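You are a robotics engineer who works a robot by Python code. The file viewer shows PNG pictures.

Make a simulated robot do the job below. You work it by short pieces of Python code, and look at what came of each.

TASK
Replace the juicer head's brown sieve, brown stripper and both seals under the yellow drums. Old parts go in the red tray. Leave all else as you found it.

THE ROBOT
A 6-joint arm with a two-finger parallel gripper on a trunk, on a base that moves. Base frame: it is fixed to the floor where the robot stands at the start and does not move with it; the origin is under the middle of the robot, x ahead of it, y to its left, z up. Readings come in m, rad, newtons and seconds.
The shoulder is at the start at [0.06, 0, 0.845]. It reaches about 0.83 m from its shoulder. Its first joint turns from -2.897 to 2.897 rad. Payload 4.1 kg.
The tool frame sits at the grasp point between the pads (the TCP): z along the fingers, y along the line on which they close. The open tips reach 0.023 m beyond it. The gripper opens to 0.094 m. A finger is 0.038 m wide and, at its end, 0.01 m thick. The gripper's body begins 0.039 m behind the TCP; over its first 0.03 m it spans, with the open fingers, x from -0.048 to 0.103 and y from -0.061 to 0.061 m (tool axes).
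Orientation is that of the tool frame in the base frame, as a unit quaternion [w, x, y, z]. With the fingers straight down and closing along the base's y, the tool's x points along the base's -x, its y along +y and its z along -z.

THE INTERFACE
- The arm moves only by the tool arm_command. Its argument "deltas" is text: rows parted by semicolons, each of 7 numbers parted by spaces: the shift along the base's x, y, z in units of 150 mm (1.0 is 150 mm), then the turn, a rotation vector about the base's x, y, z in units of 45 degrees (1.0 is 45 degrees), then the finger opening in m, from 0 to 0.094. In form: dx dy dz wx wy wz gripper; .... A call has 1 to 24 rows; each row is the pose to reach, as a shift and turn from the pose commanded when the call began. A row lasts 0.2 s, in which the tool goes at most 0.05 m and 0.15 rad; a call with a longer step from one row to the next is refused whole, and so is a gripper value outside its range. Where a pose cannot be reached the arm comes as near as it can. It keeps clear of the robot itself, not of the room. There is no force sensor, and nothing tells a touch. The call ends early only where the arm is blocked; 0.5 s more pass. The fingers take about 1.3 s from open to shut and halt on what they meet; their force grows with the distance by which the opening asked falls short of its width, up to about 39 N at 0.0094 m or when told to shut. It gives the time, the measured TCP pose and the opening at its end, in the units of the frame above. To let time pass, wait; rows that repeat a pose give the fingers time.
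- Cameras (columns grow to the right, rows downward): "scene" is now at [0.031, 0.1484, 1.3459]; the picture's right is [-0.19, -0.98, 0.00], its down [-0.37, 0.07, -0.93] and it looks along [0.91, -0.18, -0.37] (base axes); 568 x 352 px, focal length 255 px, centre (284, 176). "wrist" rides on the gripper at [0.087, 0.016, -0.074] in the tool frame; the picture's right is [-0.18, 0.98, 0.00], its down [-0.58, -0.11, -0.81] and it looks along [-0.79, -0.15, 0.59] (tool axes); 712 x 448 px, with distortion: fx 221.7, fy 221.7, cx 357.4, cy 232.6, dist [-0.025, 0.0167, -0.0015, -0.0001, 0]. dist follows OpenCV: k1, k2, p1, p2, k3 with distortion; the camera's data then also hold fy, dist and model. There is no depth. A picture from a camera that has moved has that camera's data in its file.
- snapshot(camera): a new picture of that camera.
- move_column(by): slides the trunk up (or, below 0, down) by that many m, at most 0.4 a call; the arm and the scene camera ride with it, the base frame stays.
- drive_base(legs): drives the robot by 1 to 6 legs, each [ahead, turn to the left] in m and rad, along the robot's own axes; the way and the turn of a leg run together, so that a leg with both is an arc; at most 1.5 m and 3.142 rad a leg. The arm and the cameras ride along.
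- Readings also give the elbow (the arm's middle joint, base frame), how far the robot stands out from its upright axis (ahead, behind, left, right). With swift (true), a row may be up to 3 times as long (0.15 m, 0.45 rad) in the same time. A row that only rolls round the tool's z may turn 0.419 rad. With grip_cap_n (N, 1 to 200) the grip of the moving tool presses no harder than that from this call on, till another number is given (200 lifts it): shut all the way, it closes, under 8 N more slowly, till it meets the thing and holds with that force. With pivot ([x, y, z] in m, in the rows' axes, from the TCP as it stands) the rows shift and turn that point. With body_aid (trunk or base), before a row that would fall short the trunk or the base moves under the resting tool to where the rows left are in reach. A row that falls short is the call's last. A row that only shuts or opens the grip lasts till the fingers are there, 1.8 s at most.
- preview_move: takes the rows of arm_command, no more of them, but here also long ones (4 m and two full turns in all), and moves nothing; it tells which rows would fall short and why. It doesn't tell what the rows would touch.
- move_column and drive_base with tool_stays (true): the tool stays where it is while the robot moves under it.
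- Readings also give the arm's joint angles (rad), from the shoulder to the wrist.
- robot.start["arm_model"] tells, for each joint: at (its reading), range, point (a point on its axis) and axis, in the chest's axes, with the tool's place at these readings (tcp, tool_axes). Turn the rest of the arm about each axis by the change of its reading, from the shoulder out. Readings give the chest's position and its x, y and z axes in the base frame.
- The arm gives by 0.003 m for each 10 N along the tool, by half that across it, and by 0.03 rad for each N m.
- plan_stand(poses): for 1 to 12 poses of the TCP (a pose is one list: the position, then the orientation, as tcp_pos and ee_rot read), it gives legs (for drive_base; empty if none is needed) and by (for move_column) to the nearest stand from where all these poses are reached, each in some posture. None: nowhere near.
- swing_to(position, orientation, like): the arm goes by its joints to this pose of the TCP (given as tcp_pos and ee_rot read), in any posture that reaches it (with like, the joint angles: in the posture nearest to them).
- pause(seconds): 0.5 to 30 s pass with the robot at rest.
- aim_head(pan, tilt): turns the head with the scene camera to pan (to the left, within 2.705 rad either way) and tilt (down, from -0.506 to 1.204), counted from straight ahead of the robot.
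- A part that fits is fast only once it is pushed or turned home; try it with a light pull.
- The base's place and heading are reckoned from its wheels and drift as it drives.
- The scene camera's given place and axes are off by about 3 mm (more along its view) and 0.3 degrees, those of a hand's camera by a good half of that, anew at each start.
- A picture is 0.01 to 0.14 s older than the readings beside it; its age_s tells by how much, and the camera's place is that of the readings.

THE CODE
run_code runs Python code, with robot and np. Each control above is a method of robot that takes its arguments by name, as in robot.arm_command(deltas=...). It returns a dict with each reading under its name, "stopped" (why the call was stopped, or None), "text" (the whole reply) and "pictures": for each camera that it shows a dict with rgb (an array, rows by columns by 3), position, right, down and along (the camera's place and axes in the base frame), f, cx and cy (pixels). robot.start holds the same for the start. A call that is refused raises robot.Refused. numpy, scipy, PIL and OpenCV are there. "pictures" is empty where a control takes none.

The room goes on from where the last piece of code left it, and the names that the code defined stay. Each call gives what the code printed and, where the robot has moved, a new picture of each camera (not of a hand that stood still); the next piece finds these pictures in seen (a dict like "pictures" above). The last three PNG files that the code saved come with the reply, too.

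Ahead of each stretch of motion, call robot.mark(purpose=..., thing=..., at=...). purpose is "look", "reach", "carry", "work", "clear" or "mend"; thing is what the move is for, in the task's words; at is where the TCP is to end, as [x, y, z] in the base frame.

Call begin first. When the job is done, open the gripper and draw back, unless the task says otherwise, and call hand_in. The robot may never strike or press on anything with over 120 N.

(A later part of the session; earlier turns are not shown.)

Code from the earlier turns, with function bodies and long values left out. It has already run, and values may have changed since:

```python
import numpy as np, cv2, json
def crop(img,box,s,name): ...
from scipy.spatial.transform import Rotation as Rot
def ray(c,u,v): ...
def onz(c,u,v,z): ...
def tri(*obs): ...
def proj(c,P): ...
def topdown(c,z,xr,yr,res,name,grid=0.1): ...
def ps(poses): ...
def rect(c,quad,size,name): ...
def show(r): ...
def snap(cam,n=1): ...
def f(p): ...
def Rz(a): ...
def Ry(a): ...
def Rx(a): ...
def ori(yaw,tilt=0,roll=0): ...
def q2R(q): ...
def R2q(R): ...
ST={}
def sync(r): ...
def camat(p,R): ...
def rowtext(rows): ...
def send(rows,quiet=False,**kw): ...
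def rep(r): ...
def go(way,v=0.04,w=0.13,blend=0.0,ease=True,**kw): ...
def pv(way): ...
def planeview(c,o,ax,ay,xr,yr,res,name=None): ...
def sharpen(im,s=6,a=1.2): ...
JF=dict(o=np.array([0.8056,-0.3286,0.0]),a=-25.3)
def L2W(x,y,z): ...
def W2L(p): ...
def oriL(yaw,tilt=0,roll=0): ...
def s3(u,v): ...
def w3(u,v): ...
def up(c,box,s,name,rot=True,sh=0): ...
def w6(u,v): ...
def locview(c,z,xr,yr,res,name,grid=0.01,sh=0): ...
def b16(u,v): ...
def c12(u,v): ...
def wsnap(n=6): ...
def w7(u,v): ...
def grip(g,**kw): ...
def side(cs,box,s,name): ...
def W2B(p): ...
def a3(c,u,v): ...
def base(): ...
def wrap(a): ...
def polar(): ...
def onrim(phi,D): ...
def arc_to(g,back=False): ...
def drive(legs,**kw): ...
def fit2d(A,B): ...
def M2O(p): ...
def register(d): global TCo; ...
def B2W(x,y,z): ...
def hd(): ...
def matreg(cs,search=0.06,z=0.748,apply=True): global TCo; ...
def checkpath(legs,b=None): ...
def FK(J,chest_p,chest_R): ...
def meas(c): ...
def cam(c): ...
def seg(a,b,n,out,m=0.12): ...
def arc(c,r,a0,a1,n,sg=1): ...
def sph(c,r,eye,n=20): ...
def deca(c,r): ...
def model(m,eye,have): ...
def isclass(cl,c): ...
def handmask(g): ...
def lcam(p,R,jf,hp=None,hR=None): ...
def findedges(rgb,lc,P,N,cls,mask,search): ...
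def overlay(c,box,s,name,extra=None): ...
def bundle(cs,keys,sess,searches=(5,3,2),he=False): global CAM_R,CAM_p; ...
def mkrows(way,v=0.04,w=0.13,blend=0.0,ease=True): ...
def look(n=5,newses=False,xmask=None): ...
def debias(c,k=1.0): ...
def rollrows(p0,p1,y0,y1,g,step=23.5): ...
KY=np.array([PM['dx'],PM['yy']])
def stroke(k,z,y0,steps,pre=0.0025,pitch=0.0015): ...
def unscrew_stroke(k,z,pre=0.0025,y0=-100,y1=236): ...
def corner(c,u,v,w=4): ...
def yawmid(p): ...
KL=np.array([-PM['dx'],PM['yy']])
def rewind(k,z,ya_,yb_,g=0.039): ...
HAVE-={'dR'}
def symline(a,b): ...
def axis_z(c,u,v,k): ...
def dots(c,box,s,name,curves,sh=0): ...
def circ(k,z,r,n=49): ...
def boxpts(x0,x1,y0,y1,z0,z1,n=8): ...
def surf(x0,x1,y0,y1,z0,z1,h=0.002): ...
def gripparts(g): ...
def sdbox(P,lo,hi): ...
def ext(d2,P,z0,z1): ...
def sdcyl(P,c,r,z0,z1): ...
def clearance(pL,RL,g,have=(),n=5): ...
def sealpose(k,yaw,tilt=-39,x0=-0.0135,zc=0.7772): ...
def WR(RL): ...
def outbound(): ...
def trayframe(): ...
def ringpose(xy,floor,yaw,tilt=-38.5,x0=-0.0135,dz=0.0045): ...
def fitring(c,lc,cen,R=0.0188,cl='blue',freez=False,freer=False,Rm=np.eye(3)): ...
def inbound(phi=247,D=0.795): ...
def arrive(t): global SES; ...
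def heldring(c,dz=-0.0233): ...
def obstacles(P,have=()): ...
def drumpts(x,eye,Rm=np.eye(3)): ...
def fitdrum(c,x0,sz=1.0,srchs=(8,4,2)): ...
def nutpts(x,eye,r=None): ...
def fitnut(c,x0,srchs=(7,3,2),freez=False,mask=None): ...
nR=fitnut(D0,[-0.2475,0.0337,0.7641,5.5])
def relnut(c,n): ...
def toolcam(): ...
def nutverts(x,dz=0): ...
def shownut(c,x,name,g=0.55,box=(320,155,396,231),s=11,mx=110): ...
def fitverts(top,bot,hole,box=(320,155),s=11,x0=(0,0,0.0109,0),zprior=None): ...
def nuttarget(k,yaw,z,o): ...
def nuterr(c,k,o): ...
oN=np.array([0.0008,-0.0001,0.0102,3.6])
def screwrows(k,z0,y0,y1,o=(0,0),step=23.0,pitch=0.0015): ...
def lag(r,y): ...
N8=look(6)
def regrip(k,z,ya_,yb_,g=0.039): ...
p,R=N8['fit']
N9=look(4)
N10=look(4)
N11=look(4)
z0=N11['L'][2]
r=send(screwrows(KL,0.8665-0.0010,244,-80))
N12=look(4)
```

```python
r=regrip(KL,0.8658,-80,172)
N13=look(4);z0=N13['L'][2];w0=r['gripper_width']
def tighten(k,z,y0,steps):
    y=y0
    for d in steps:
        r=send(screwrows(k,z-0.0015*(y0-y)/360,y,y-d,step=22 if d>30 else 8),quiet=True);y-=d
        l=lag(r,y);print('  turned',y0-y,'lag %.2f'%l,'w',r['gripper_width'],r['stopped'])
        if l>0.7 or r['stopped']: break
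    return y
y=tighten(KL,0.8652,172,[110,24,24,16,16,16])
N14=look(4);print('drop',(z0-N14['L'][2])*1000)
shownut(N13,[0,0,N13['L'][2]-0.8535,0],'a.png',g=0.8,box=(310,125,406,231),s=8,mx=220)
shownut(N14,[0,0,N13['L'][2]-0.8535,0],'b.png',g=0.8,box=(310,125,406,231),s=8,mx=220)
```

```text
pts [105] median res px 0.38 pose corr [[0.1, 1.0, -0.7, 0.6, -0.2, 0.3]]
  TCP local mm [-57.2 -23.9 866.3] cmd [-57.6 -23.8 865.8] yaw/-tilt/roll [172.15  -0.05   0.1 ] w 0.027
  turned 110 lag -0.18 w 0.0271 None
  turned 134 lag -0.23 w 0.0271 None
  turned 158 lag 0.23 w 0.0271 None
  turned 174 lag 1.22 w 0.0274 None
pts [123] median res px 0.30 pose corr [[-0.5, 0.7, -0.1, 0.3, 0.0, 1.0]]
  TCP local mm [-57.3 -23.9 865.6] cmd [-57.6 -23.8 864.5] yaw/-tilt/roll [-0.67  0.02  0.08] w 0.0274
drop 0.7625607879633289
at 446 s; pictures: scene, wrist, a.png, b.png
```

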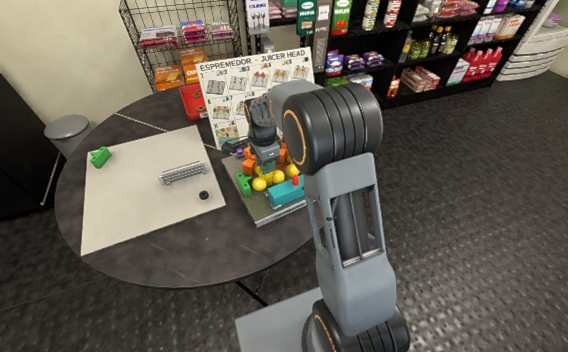

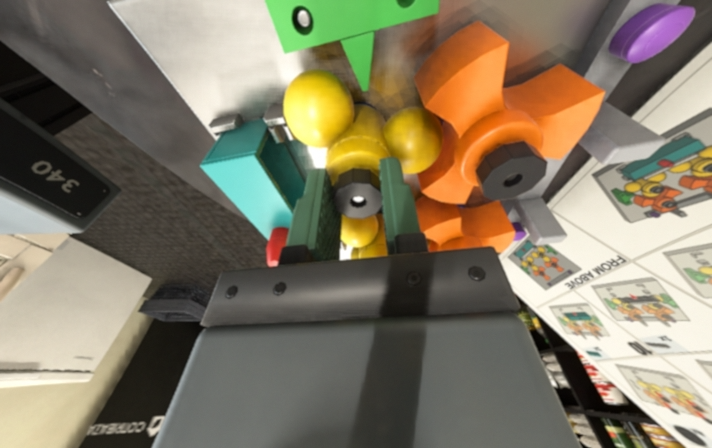

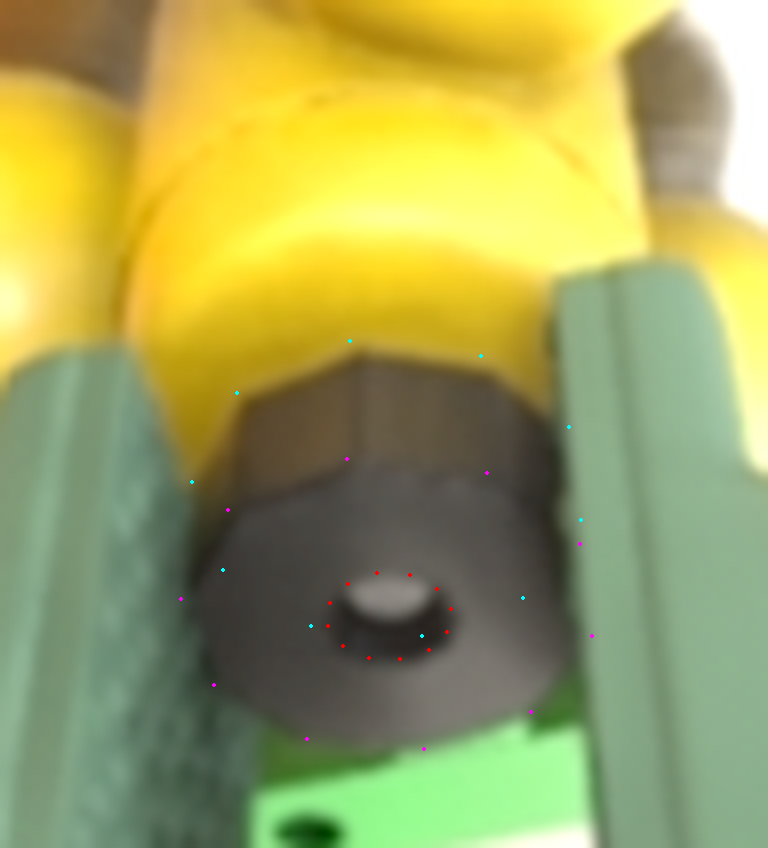

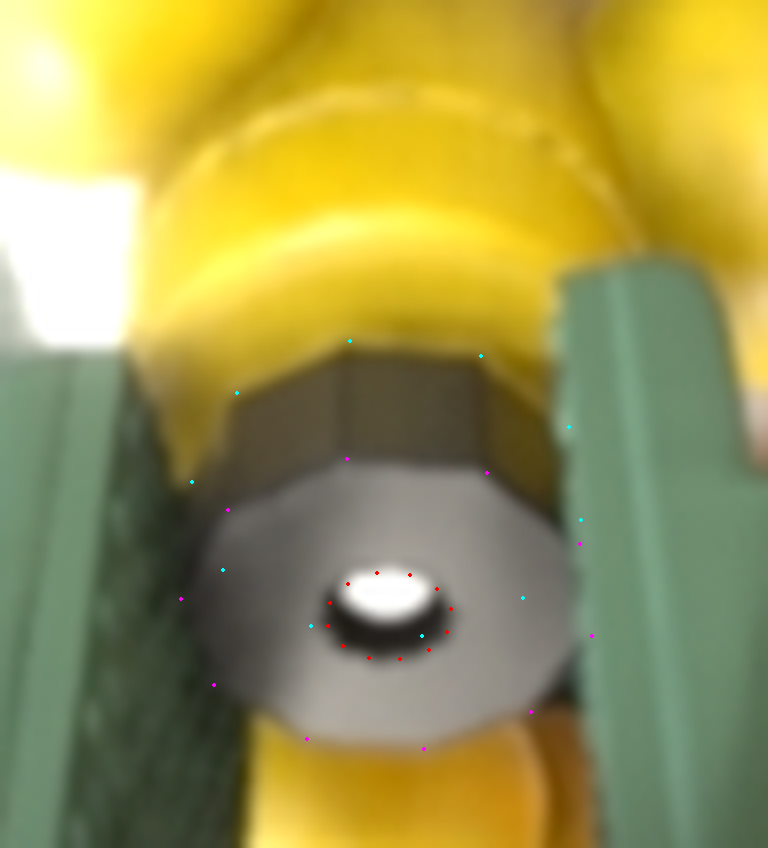

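```python
p0=ST['p'].copy()
r=send([(p0,oriL(y-2.5),0.0),(p0,oriL(y-5),0.0)]);y-=5;print('lag',lag(r,y))
N15=look(5)
shownut(N15,[0,0,N13['L'][2]-0.8535,0],'a.png',g=0.8,box=(310,125,406,231),s=8,mx=220)
```

```text
t 447.1 tcp [ 0.9133 -0.3417  0.865 ] err mm [ 0.3 -0.3  0.5] rot err deg [0.   0.   0.91] w 0.028 J [-0.028, 0.469, 0.0, 1.716, 0.0, 0.956, 1.557] chest z 0.9442
lag 0.9111522790054652
pts [129] median res px 0.26 pose corr [[0.0, 0.2, -0.2, 0.1, -0.1, 0.2]]
  TCP local mm [-56.9 -24.  865.5] cmd [-57.6 -23.8 864.5] yaw/-tilt/roll [-6.05 -0.04 -0.  ] w 0.028
at 447 s; pictures: scene, wrist, a.png
```

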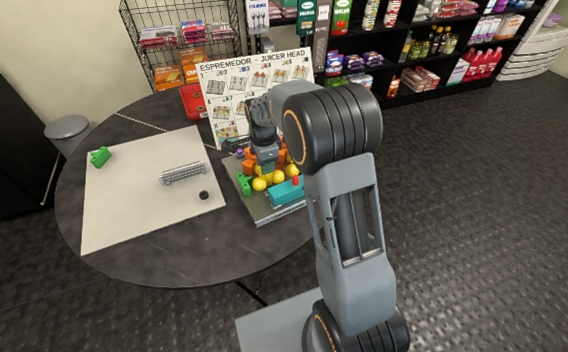

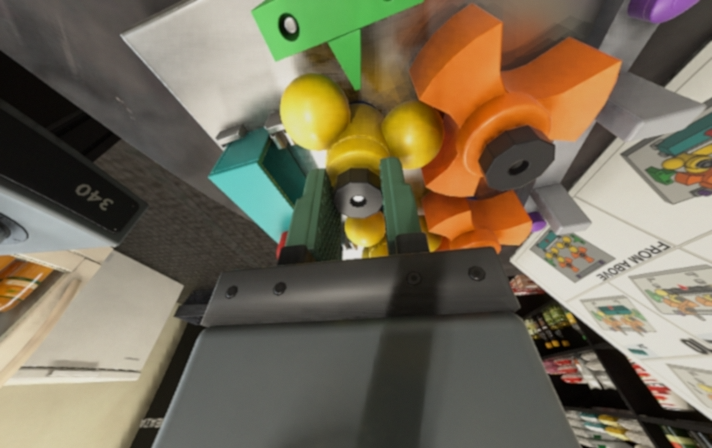

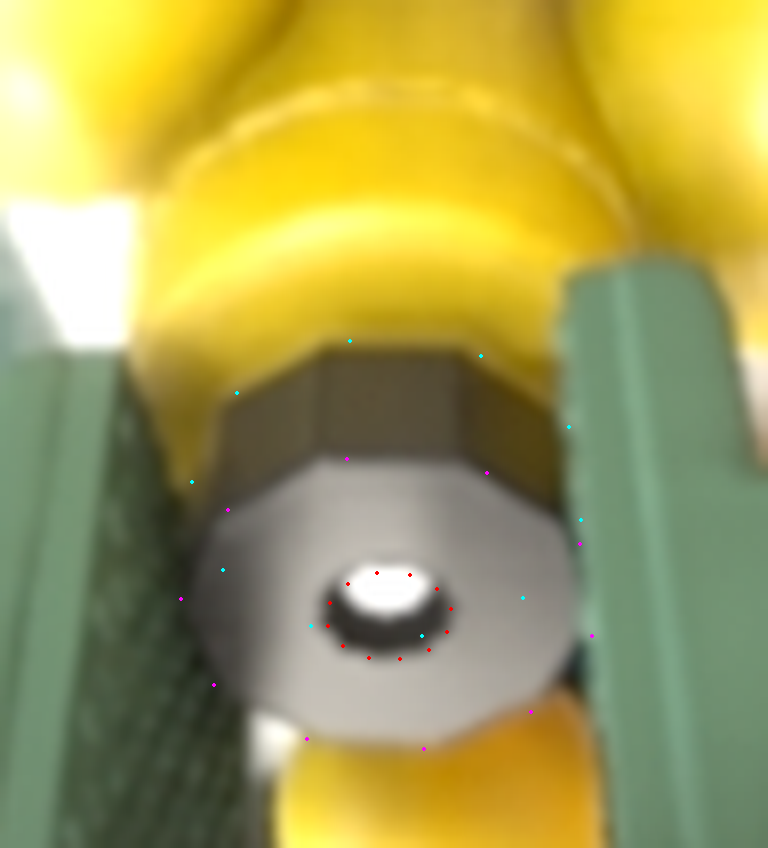

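```python
p0=ST['p'].copy()
r=go([(p0+[0,0,0.0045],None,0.0)],v=0.003)
N16=look(4);print('rise',(N16['L'][2]-N15['L'][2])*1000)
if N16['L'][2]-N15['L'][2]<0.0015:
    HAVE.add('kL')
    robot.mark(purpose='clear',thing='black nut of the left yellow drum',at=[float(x) for x in L2W(*KL,0.905)])
    r=send([(ST['p'],ST['R'],0.040)],quiet=True)
    yR=6+108
    robot.mark(purpose='reach',thing='black nut of the right yellow drum',at=[float(x) for x in L2W(nR[0],nR[1],0.7765)])
    way=[(L2W(KL[0],KL[1],0.905),oriL(y+5),0.040),(L2W(-0.17,0.01,0.905),oriL(55),0.040),(L2W(nR[0],nR[1],0.865),oriL(yR-12),0.040),(L2W(nR[0],nR[1],0.800),oriL(yR),0.040)]
    r=go(way,v=0.035,w=0.14,blend=0.015,quiet=True)
    M0=look(6);m0=fitnut(M0,nR)
    dots(M0,(280,100,440,260),5,'a.png',[(nutpts(m0,lcam(*M0['fit'],JF)['position'])[0],(255,0,255))])
```

```text
t 447.7 tcp [ 0.9133 -0.3417  0.865 ] err mm [ 0.3 -0.3 -4. ] rot err deg [-0.14 -0.08  0.66] w 0.028 J [-0.028, 0.466, 0.0, 1.719, -0.002, 0.956, 1.559] chest z 0.944
pts [128] median res px 0.27 pose corr [[0.1, 0.3, -0.2, 0.4, -0.1, 0.1]]
  TCP local mm [-56.9 -24.  865.5] cmd [-57.6 -23.8 869. ] yaw/-tilt/roll [-6.22 -0.11 -0.01] w 0.028
rise -0.0011214143027515888
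pts [20] median res px 0.14 pose corr [[0.4, -0.1, 0.4, -0.2, -0.2, -0.0]]
  TCP local mm [-246.2   33.4  801.6] cmd [-247.6   33.8  800. ] yaw/-tilt/roll [113.68  -0.07  -0.11] w 0.0398
  nut n 32 res 0.15 [-247.74   34.48  764.1     6.06]
at 453 s; pictures: scene, wrist, a.png
```

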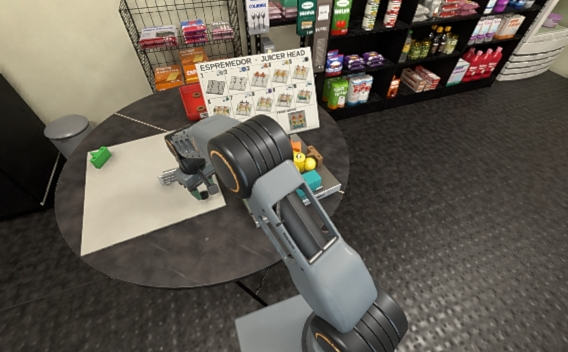

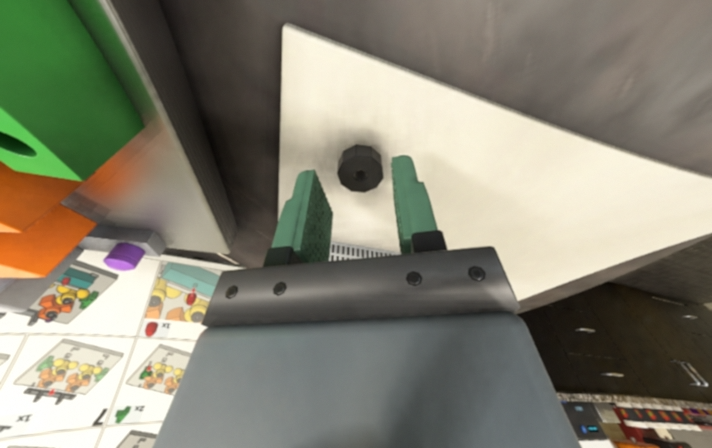

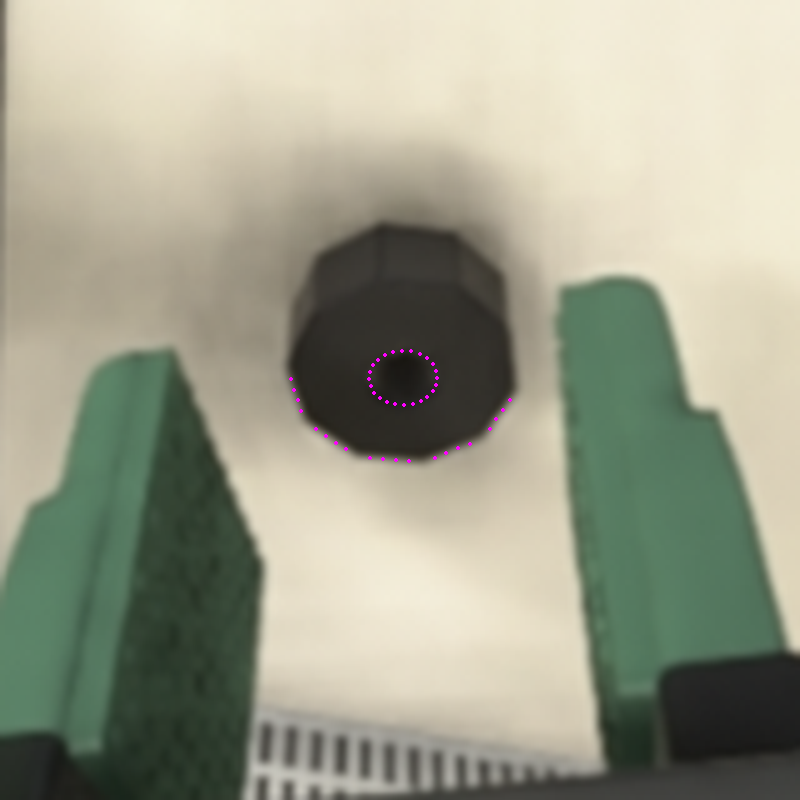

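```python
debias(M0,0.6)
r=go([(L2W(m0[0],m0[1],0.7768),oriL(yR),0.038)],v=0.008,quiet=True)
r=grip(0.0)
M1=look(12)
shownut(M1,[0,0,0.0109,0],'a.png',g=0.8)
```

```text
t 455.5 tcp [ 0.7656 -0.2073  0.7754] err mm [-1.3 -0.9 -1.4] rot err deg [ 0.08 -0.24  0.25] w 0.0283 J [-0.4, 0.82, 0.0, 1.414, -0.003, 0.906, -0.171] chest z 0.9442
pts [5] median res px 0.86 pose corr [[-0.0, -0.1, -0.3, -0.0, 0.3, -0.1]]
  TCP local mm [-247.6   34.   774.9] cmd [-247.7   34.5  776.8] yaw/-tilt/roll [114.25  -0.09  -0.18] w 0.0283
at 456 s; pictures: scene, wrist, a.png
```

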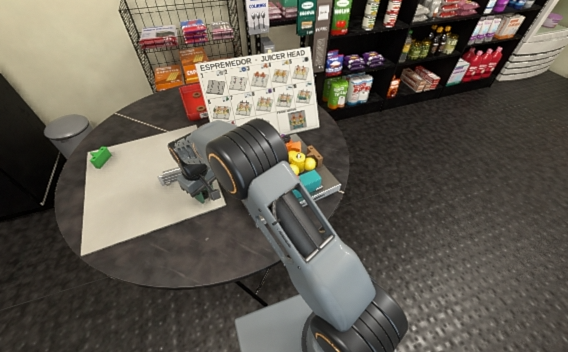

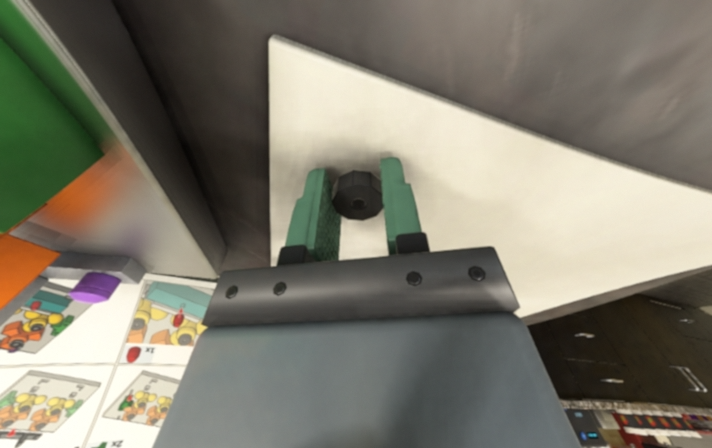

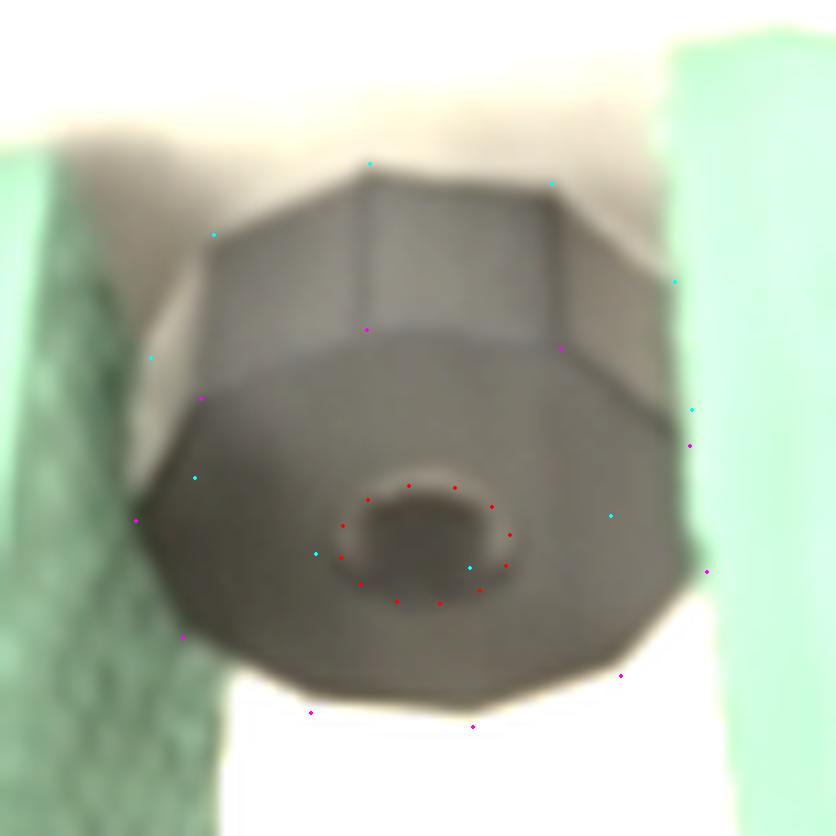

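```python
oN=np.array([0.0007,-0.0001,0.0103,0.0])
robot.mark(purpose='carry',thing='black nut of the right yellow drum',at=[float(x) for x in L2W(*KY,0.868)])
way=[(L2W(m0[0],m0[1],0.85),oriL(yR+4),0.0),(L2W(-0.19,0.015,0.915),oriL(150),0.0),(L2W(KY[0],KY[1],0.915),oriL(229),0.0),(nuttarget(KY,234,0.885,oN),oriL(234),0.0)]
r=go(way,v=0.035,w=0.14,blend=0.015,quiet=True)
M2=look(6)
e=nuterr(M2,KY,oN)
debias(M2,0.55)
r=go([(nuttarget(KY,234,0.8808,oN),oriL(234),0.0)],v=0.003,quiet=True)
M3=look(6)
e=nuterr(M3,KY,oN)
shownut(M3,oN,'b.png',g=0.8,box=(310,125,406,231),s=8,mx=220)
```

```text
pts [166] median res px 0.29 pose corr [[-0.3, 1.4, 0.3, 0.9, 0.3, 0.0]]
  TCP local mm [ 56.8 -24.1 884.6] cmd [ 57.3 -24.4 885. ] yaw/-tilt/roll [-126.01   -0.02    0.01] w 0.0282
  nut bottom vs stud mm [-0.47  0.28] bottom z 0.8563 top z 0.8743
pts [164] median res px 0.28 pose corr [[-1.2, 1.1, -0.3, 0.8, 0.4, 0.4]]
  TCP local mm [ 56.9 -25.2 878.3] cmd [ 57.3 -24.4 880.8] yaw/-tilt/roll [-126.07   -0.02    0.02] w 0.0282
  nut bottom vs stud mm [-0.34 -0.87] bottom z 0.8500 top z 0.8680
at 461 s; pictures: scene, wrist, b.png
```

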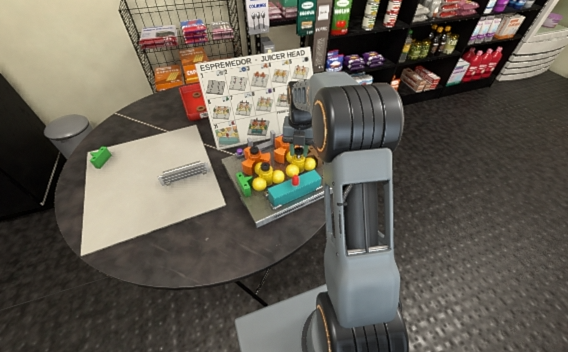

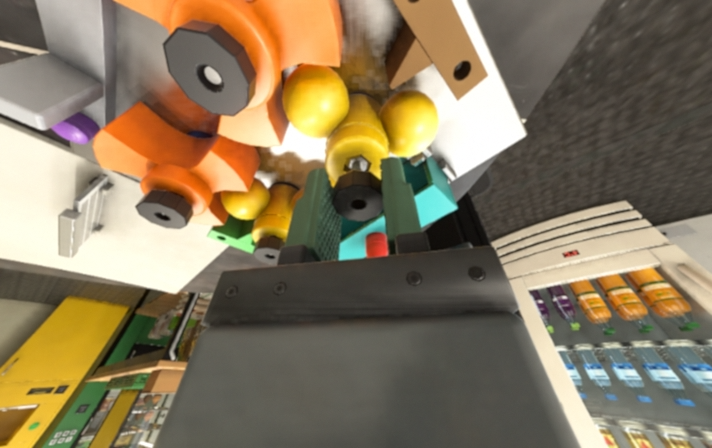

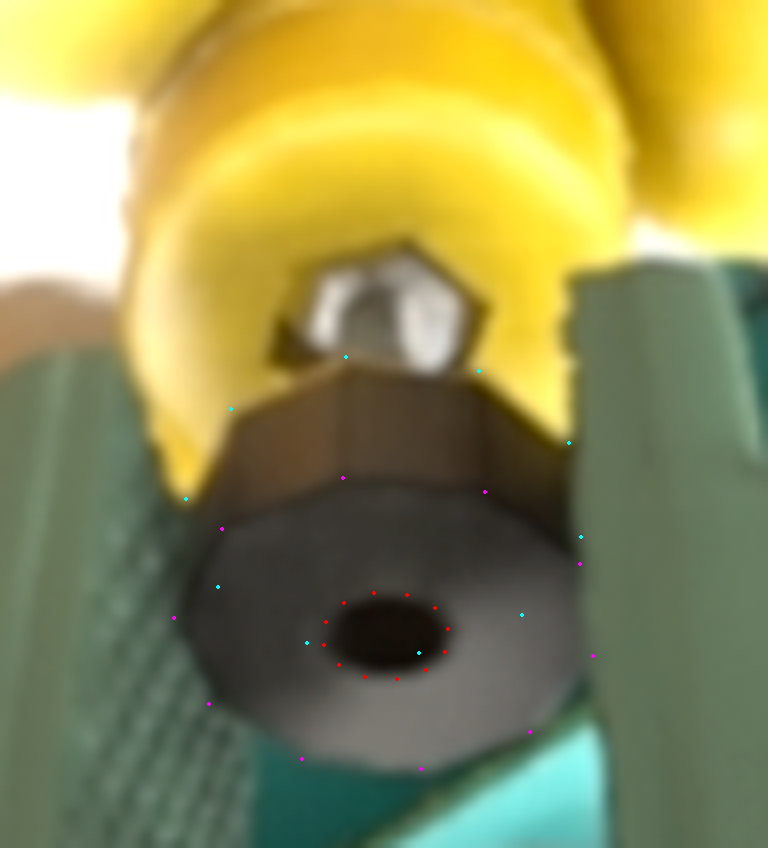

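```python
debias(M3,0.6)
r=go([(nuttarget(KY,233,0.8785,oN),oriL(233),0.0),(nuttarget(KY,222,0.8725,oN),oriL(222),0.0)],v=0.002,w=0.07,quiet=False,ease=False)
M4=look(6);e=nuterr(M4,KY,oN)
if M4['L'][2]<0.8742:
    r=go([(nuttarget(KY,222,0.8660,oN),oriL(222),0.0)],v=0.003)
    M5=look(6);e=nuterr(M5,KY,oN)
```

```text
t 462.0 tcp [ 1.0163 -0.3926  0.8721] err mm [ 0.2 -1.  -0.4] rot err deg [-0.1  -0.13  0.26] w 0.0282 J [0.202, 0.536, 0.0, 1.587, -0.002, 1.021, -2.662] chest z 0.9442
pts [147] median res px 0.24 pose corr [[-0.4, 1.0, 0.4, 0.5, -0.1, 0.0]]
  TCP local mm [ 56.6 -24.4 872.5] cmd [ 57.1 -24.3 872.5] yaw/-tilt/roll [-137.68    0.12    0.04] w 0.0282
  nut bottom vs stud mm [-0.48 -0.03] bottom z 0.8442 top z 0.8622
t 463.0 tcp [ 1.0175 -0.3923  0.868 ] err mm [ 1.4 -0.7  2. ] rot err deg [-0.11 -0.02  0.39] w 0.0282 J [0.204, 0.546, 0.0, 1.587, 0.0, 1.012, -2.665] chest z 0.9443
pts [140] median res px 0.25 pose corr [[-1.3, 1.1, -0.9, 0.5, -0.0, 0.1]]
  TCP local mm [ 57.5 -24.  867.6] cmd [ 57.1 -24.3 866. ] yaw/-tilt/roll [-137.57   -0.03    0.07] w 0.0282
  nut bottom vs stud mm [0.36 0.23] bottom z 0.8393 top z 0.8573
at 463 s; pictures: scene, wrist
```

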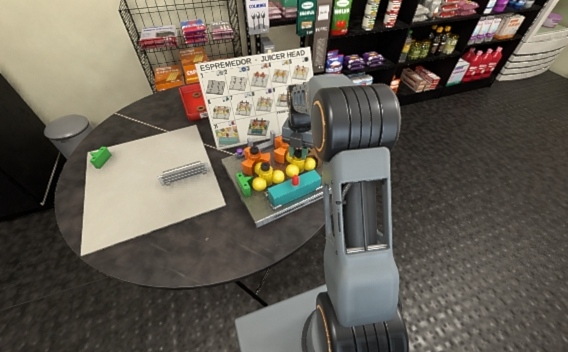

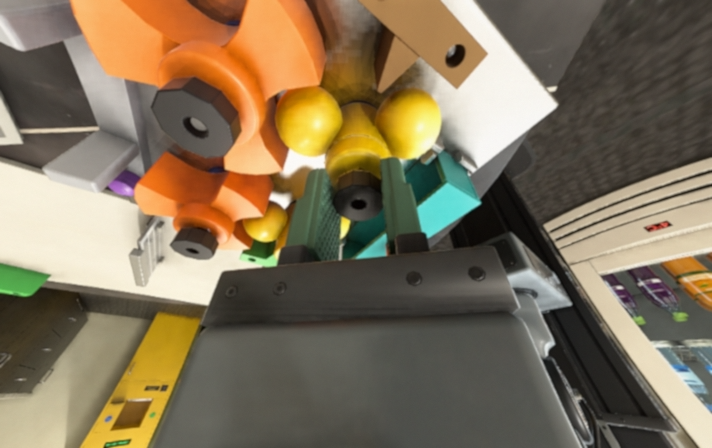

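```python
robot.mark(purpose='work',thing='black nut of the right yellow drum',at=[float(x) for x in L2W(*KY,0.865)])
r=send(screwrows(KY,0.8660,222,-94,oN),quiet=True);print('lag',lag(r,-94))
M6=look(4);print('drop',(M5['L'][2]-M6['L'][2])*1000)
ok=0.0007<M5['L'][2]-M6['L'][2]<0.0022
shownut(M6,oN,'a.png',g=0.8,box=(310,125,406,231),s=8,mx=220)
if ok:
    p,R=M6['fit'];ST['p']=ST['p']+0.5*np.r_[(p-ST['p'])[:2],0]
    r=regrip(KY,0.8680,-94,230)
    M7=look(4)
    r=send(screwrows(KY,0.8680-0.0011,230,-94),quiet=True);print('lag',lag(r,-94))
    M8=look(4);print('drop',(M7['L'][2]-M8['L'][2])*1000)
    shownut(M8,[0,0,M7['L'][2]-0.8560,0],'b.png',g=0.8,box=(310,125,406,231),s=8,mx=220)
```

```text
lag -0.1344216338264946
pts [167] median res px 0.26 pose corr [[-0.9, 0.7, 0.4, -0.2, 0.2, 0.4]]
  TCP local mm [ 57.5 -24.1 866.4] cmd [ 57.7 -24.5 864.7] yaw/-tilt/roll [-94.06   0.18   0.13] w 0.0285
drop 1.2103074287230786
pts [150] median res px 0.29 pose corr [[-0.6, 1.4, -0.2, 0.5, -0.4, 0.5]]
  TCP local mm [ 57.5 -23.9 868.1] cmd [ 57.6 -23.8 868. ] yaw/-tilt/roll [-129.69   -0.18    0.23] w 0.0289
lag -0.03527301299042445
pts [164] median res px 0.27 pose corr [[-0.4, 1.3, -0.3, 0.2, 0.4, 0.1]]
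  TCP local mm [ 57.4 -24.  866.9] cmd [ 57.6 -23.8 865.6] yaw/-tilt/roll [-93.95   0.05   0.23] w 0.0288
drop 1.1624928951113889
at 474 s; pictures: scene, wrist, a.png, b.png
```

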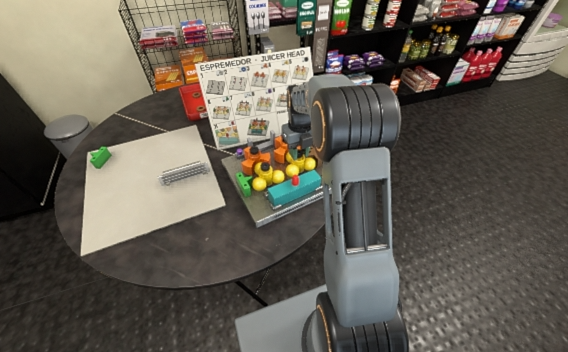

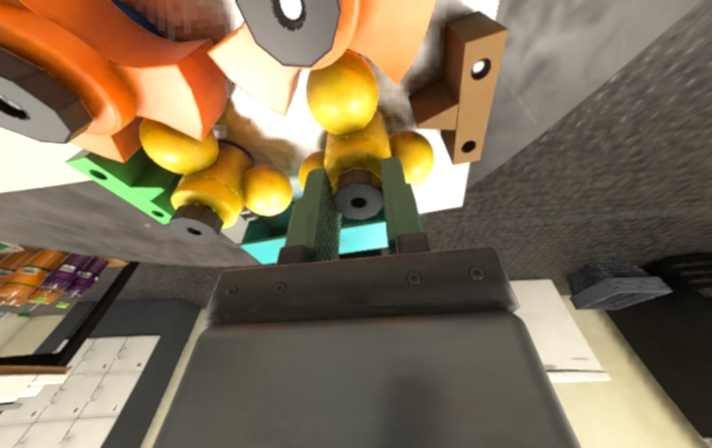

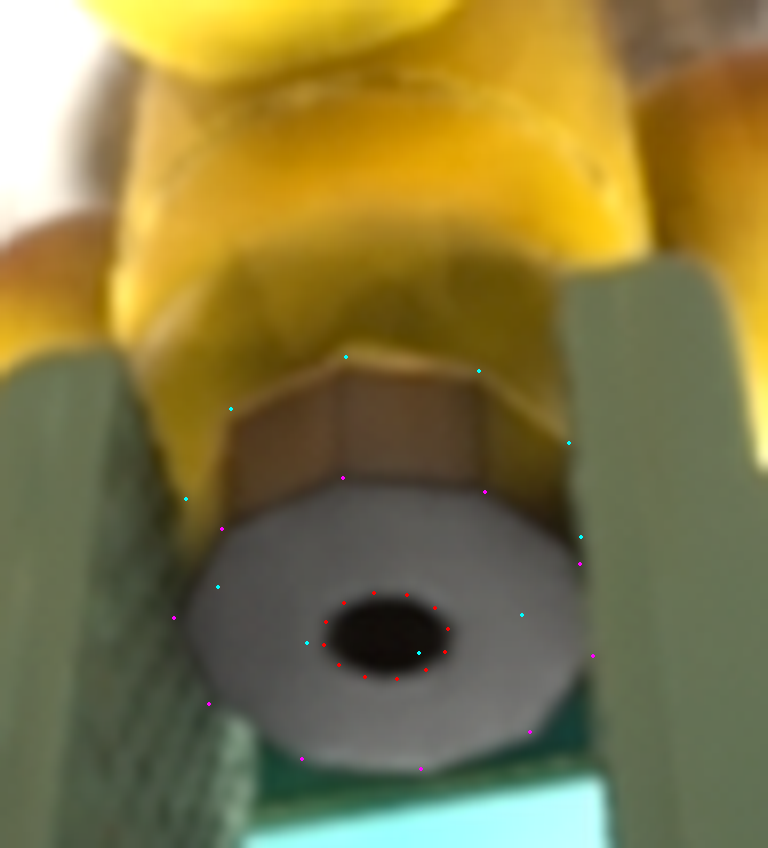

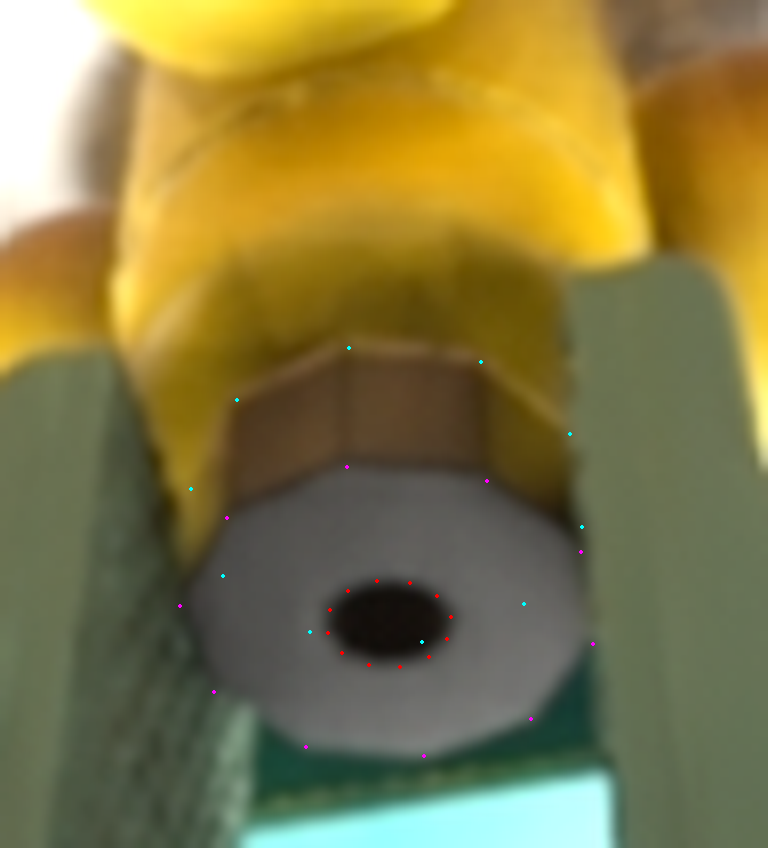

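```python
r=regrip(KY,0.8668,-94,230)
M9=look(4)
r=send(screwrows(KY,0.8668-0.0011,230,-94),quiet=True);l=lag(r,-94);print('lag',l)
M10=look(4);print('drop',(M9['L'][2]-M10['L'][2])*1000)
if l<0.6:
    r=regrip(KY,0.8657,-94,86)
    M11=look(4)
    y=tighten(KY,0.8650,86,[106,16,10,10,10])
    M12=look(5);print('drop',(M11['L'][2]-M12['L'][2])*1000)
    shownut(M11,[0,0,M11['L'][2]-0.8535,0],'a.png',g=0.8,box=(310,125,406,231),s=8,mx=220)
    shownut(M12,[0,0,M12['L'][2]-0.853,0],'b.png',g=0.8,box=(310,125,406,231),s=8,mx=220)
```

```text
pts [151] median res px 0.27 pose corr [[-0.4, 0.7, -0.3, 0.6, -0.1, 0.2]]
  TCP local mm [ 58.3 -23.2 867.2] cmd [ 57.6 -23.8 866.8] yaw/-tilt/roll [-129.87    0.04   -0.05] w 0.0284
lag -0.39030761781763185
pts [175] median res px 0.29 pose corr [[0.3, 1.0, -0.8, -0.5, -0.4, 0.3]]
  TCP local mm [ 57.6 -22.9 866. ] cmd [ 57.6 -23.8 864.4] yaw/-tilt/roll [-94.25   0.21   0.01] w 0.0285
drop 1.2037170368131012
pts [177] median res px 0.31 pose corr [[-0.1, 1.3, -0.3, -0.4, 0.0, -0.4]]
  TCP local mm [ 57.8 -23.2 866.2] cmd [ 57.6 -23.8 865.7] yaw/-tilt/roll [86.27  0.13  0.17] w 0.0285
  turned 106 lag 0.68 w 0.0285 None
  turned 122 lag 1.04 w 0.0288 None
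pts [118] median res px 0.27 pose corr [[-1.2, 1.2, 0.1, -0.2, 0.1, 1.4]]
  TCP local mm [ 57.1 -23.8 865.7] cmd [ 57.6 -23.8 864.5] yaw/-tilt/roll [-34.79  -0.21   0.1 ] w 0.0288
drop 0.483090430542954
at 488 s; pictures: scene, wrist, a.png, b.png
```

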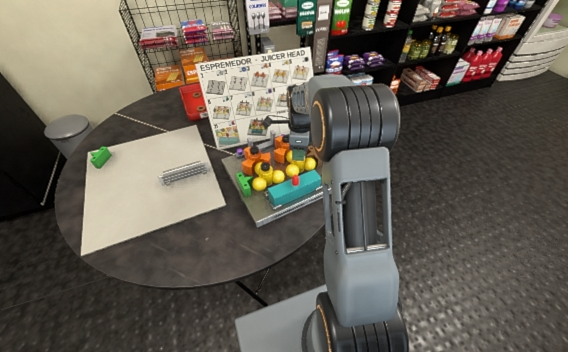

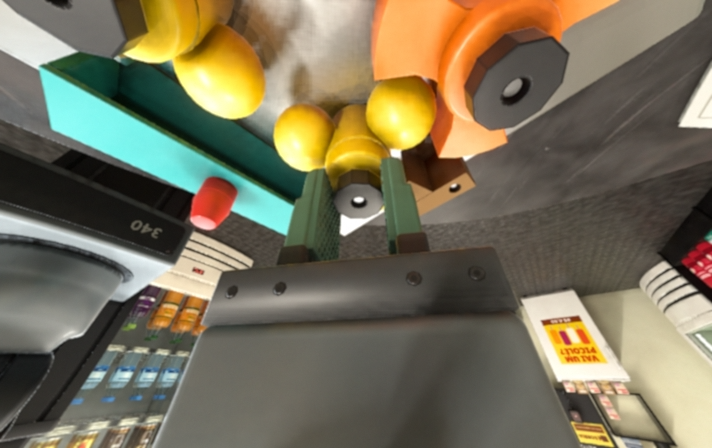

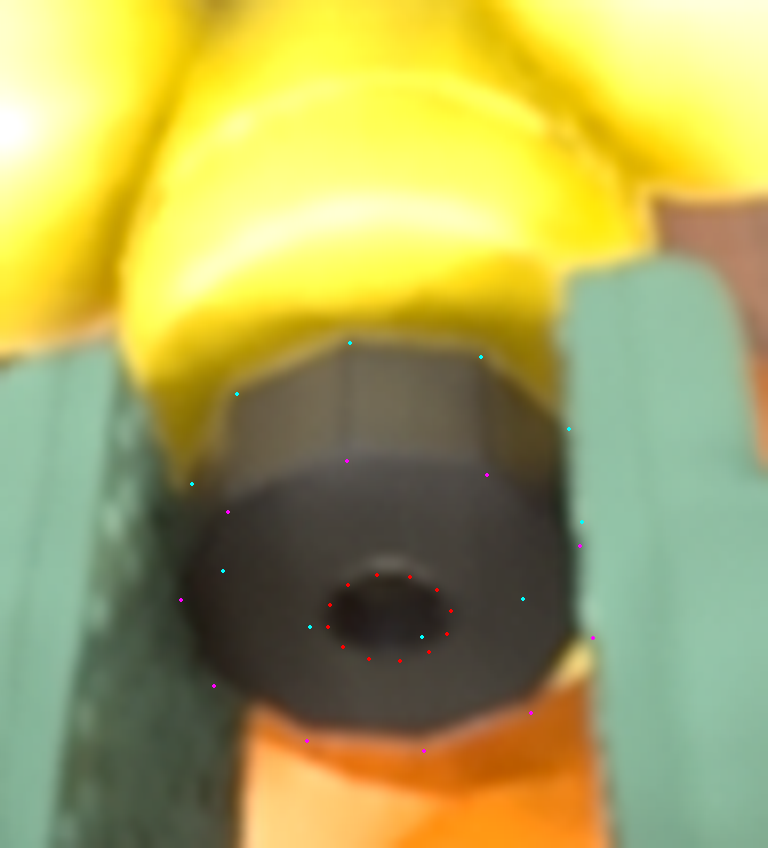

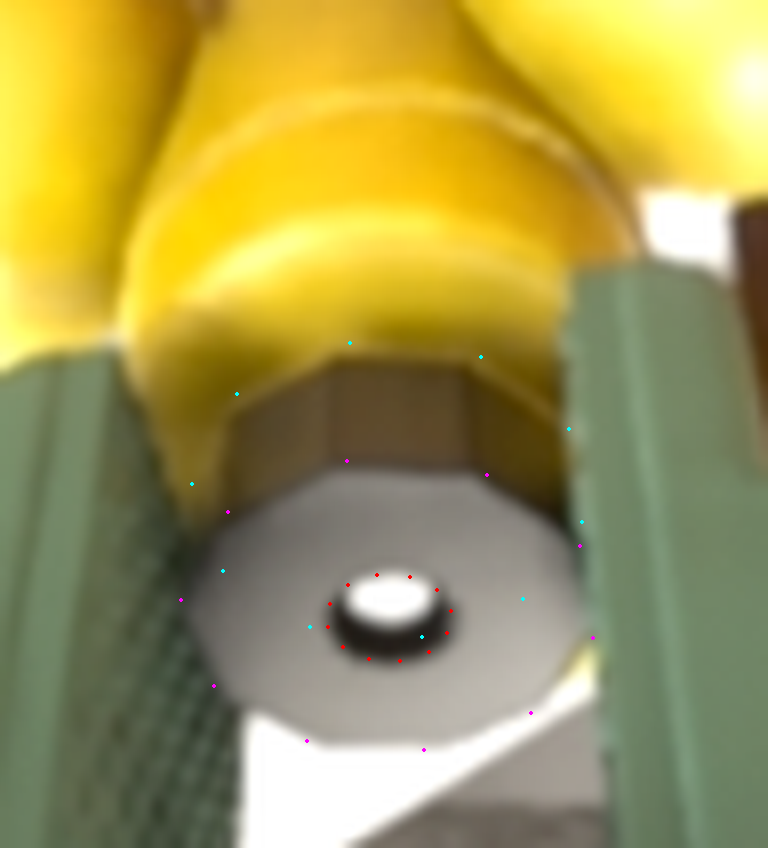

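```python
p0=ST['p'].copy()
r=send([(p0,oriL(y-3),0.0),(p0+[0,0,0.002],oriL(y-3),0.0),(p0+[0,0,0.0045],oriL(y-3),0.0)]);y-=3;print('lag',lag(r,y))
M13=look(5);print('rise',(M13['L'][2]-M12['L'][2])*1000)
shownut(M13,[0,0,M13['L'][2]-0.853,0],'a.png',g=0.8,box=(310,125,406,231),s=8,mx=220)
RL0=Rz(-JF['a'])@oriL(0)
for dx in (0.129,0.133,0.136):
    for z in (0.8215,0.818):
        print(dx,z,clearance(np.array([dx,-0.012,z]),RL0,0.083,HAVE,n=4))
```

```text
t 488.6 tcp [ 1.0167 -0.3916  0.8655] err mm [-0.1 -0.3 -3.5] rot err deg [0.06 0.1  0.7 ] w 0.0289 J [0.204, 0.545, 0.0, 1.59, 0.002, 1.004, 1.885] chest z 0.9441
lag 0.6967598001091266
pts [132] median res px 0.26 pose corr [[-0.6, 1.0, -0.6, -0.3, -0.1, -0.2]]
  TCP local mm [ 56.8 -23.2 865.7] cmd [ 57.6 -23.8 869. ] yaw/-tilt/roll [-38.28   0.08  -0.03] w 0.0289
rise 0.008323978218149897
0.129 0.8215 [(3.7, 'fing', 'drumR'), (4.3, 'fing', 'orangeR'), (6.5, 'fing', 'stripR'), (22.6, 'fing', 'slotR')]
0.129 0.818 [(3.7, 'fing', 'drumR'), (4.3, 'fing', 'orangeR'), (6.5, 'fing', 'stripR'), (22.0, 'fing', 'plate')]
0.133 0.8215 [(6.5, 'fing', 'stripR'), (7.3, 'fing', 'drumR'), (8.1, 'fing', 'orangeR'), (25.5, 'fing', 'plate')]
0.133 0.818 [(6.5, 'fing', 'stripR'), (7.3, 'fing', 'drumR'), (8.1, 'fing', 'orangeR'), (22.0, 'fing', 'plate')]
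0.136 0.8215 [(6.5, 'fing', 'stripR'), (10.1, 'fing', 'drumR'), (11.1, 'fing', 'orangeR'), (25.5, 'fing', 'plate')]
0.136 0.818 [(6.5, 'fing', 'stripR'), (10.1, 'fing', 'drumR'), (11.1, 'fing', 'orangeR'), (22.0, 'fing', 'plate')]
at 489 s; pictures: scene, wrist, a.png
```

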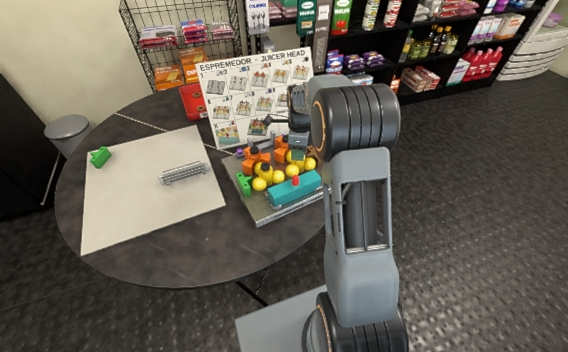

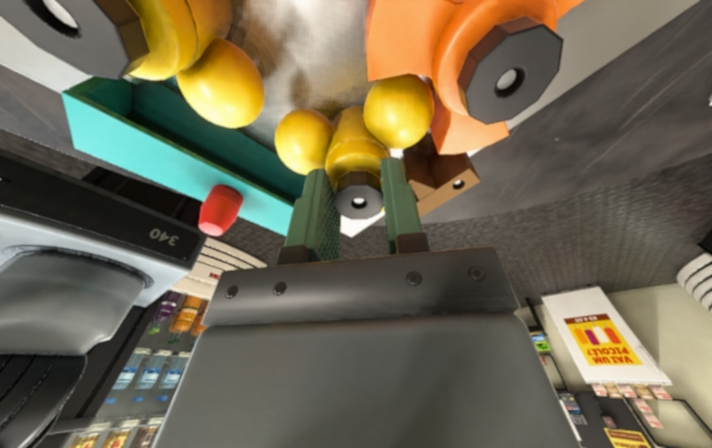

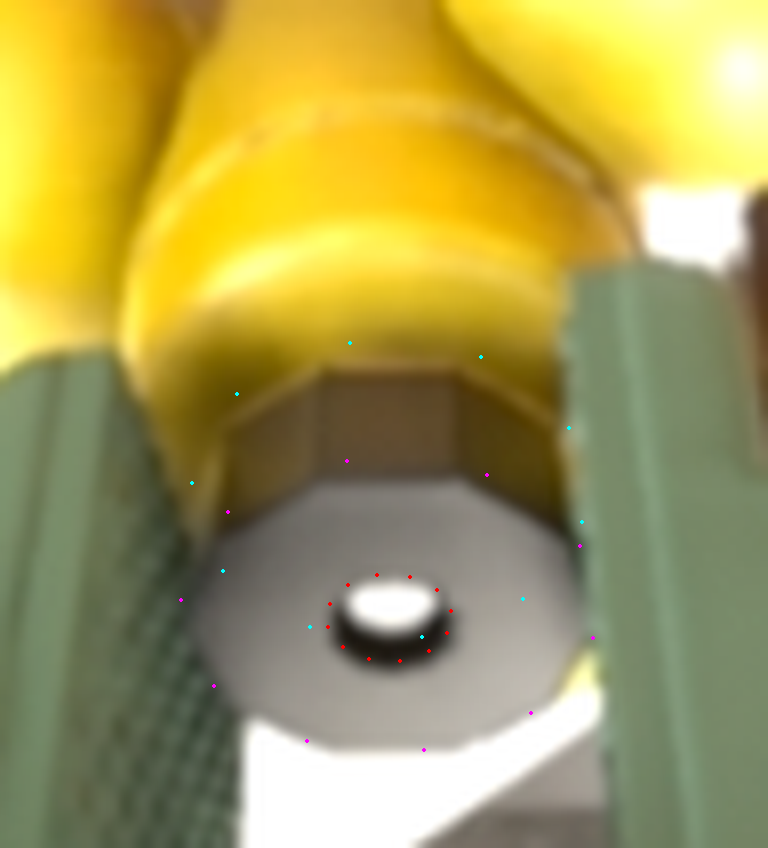

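```python
HAVE.discard('kL')   # decagon angles differ from the model: leave both nuts out of the pose fit
robot.mark(purpose='clear',thing='black nut of the right yellow drum',at=[float(x) for x in L2W(*KY,0.895)])
r=send([(ST['p'],ST['R'],0.040)],quiet=True)
robot.mark(purpose='reach',thing='brown stripper',at=[float(x) for x in L2W(0.133,-0.012,0.820)])
way=[(L2W(KY[0],KY[1],0.895),oriL(y+4),0.044),(L2W(0.133,-0.012,0.895),oriL(-4),0.083),(L2W(0.133,-0.012,0.852),oriL(0),0.083)]
r=go(way,v=0.03,w=0.13,blend=0.012,quiet=True)
B0=look(6)
overlay(B0,(150,0,600,300),3,'a.png')
```

```text
pts [93] median res px 0.22 pose corr [[-0.9, 1.6, 0.6, 0.3, 0.0, 0.6]]
  TCP local mm [131.8 -11.2 851.1] cmd [133. -12. 852.] yaw/-tilt/roll [ 0.22  0.18 -0.17] w 0.0834
at 492 s; pictures: scene, wrist, a.png
```

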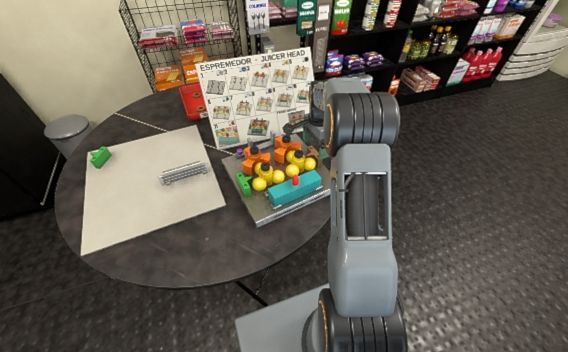

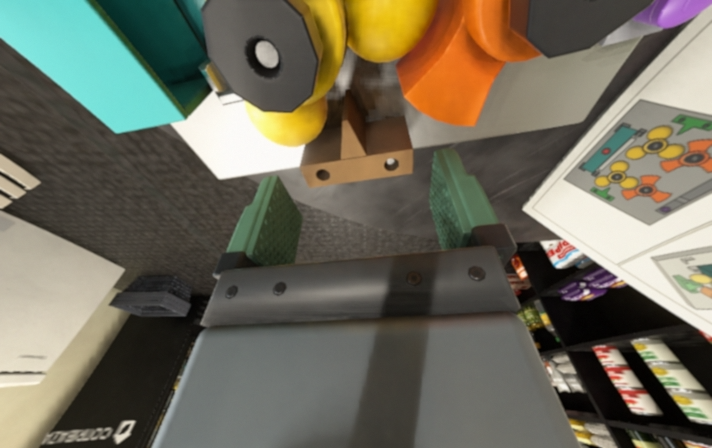

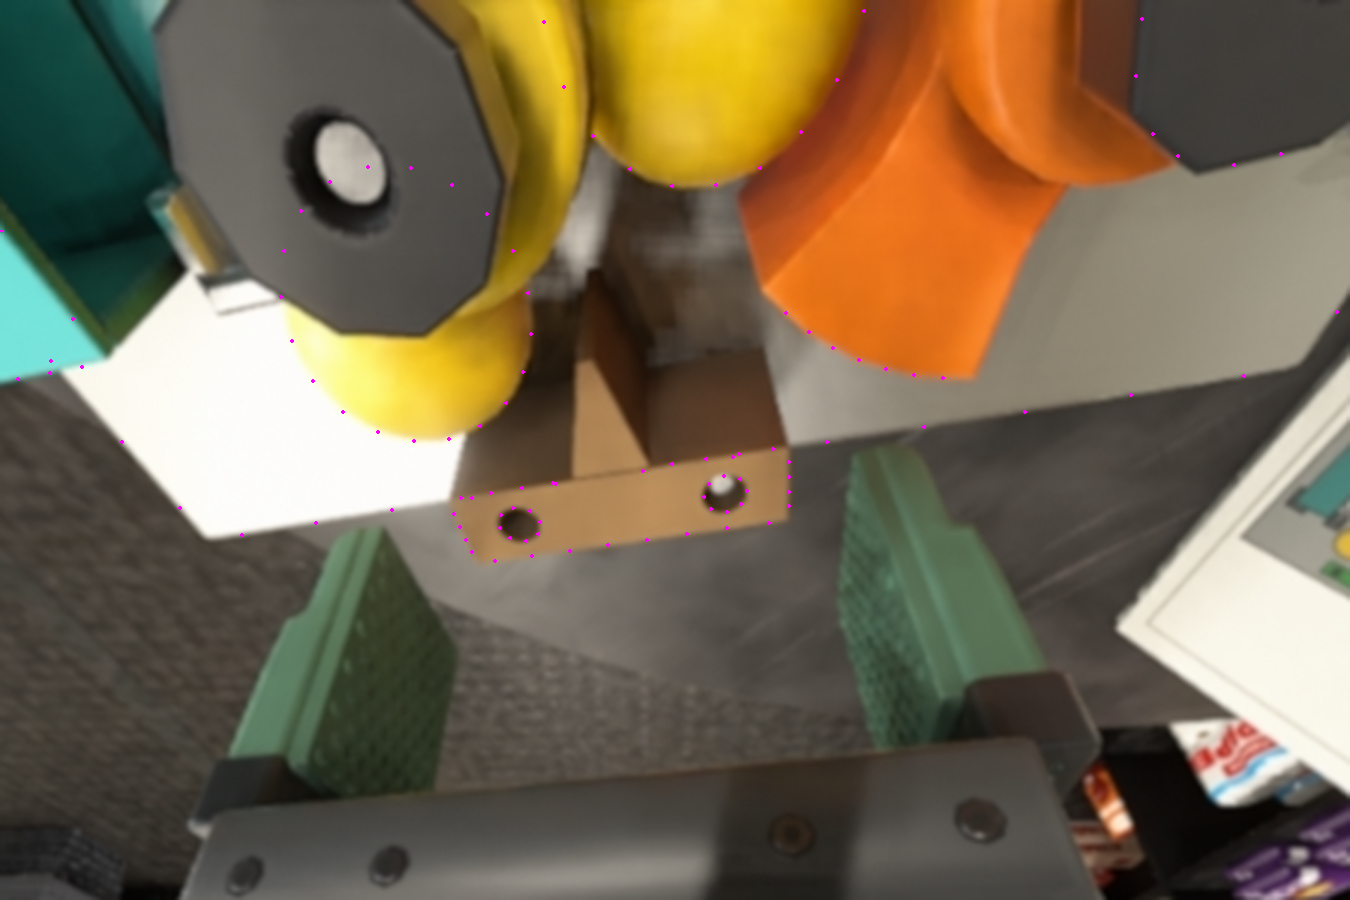

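```python
debias(B0,0.5)
r=go([(L2W(0.1325,-0.012,0.8205),oriL(0),0.081)],v=0.012,quiet=True)
r=grip(0.0)
B1=look(5)
robot.mark(purpose='work',thing='brown stripper',at=[float(x) for x in L2W(0.1325,-0.012,0.875)])
r=go([(L2W(0.1325,-0.012,0.8275),oriL(0),0.0)],v=0.003)
HAVE.discard('sR')
B2=look(5)
side([B1,B2],(270,110,450,250),4,'a.png')
```

```text
t 494.4 tcp [ 1.0914 -0.415   0.8213] err mm [ 2.1 -1.8  0.8] rot err deg [ 0.17 -0.27  0.28] w 0.0694 J [0.33, 0.735, 0.0, 1.412, 0.0, 0.99, 1.087] chest z 0.9442
pts [61] median res px 0.25 pose corr [[-1.1, 1.1, 0.2, -0.0, 0.3, 0.6]]
  TCP local mm [133.7 -12.1 822.1] cmd [132.5 -12.  820.5] yaw/-tilt/roll [ 0.34 -0.18  0.3 ] w 0.0694
t 495.5 tcp [ 1.0892 -0.4126  0.8266] err mm [-0.1  0.6 -0.9] rot err deg [ 0.06 -0.25  0.17] w 0.0694 J [0.328, 0.724, 0.0, 1.414, -0.003, 1.0, 1.091] chest z 0.9442
pts [43] median res px 0.12 pose corr [[-0.2, -0.5, 1.1, -0.2, 0.0, 0.4]]
  TCP local mm [133.  -12.2 827.6] cmd [132.5 -12.  827.5] yaw/-tilt/roll [ 0.23 -0.2   0.18] w 0.0694
at 496 s; pictures: scene, wrist, a.png
```

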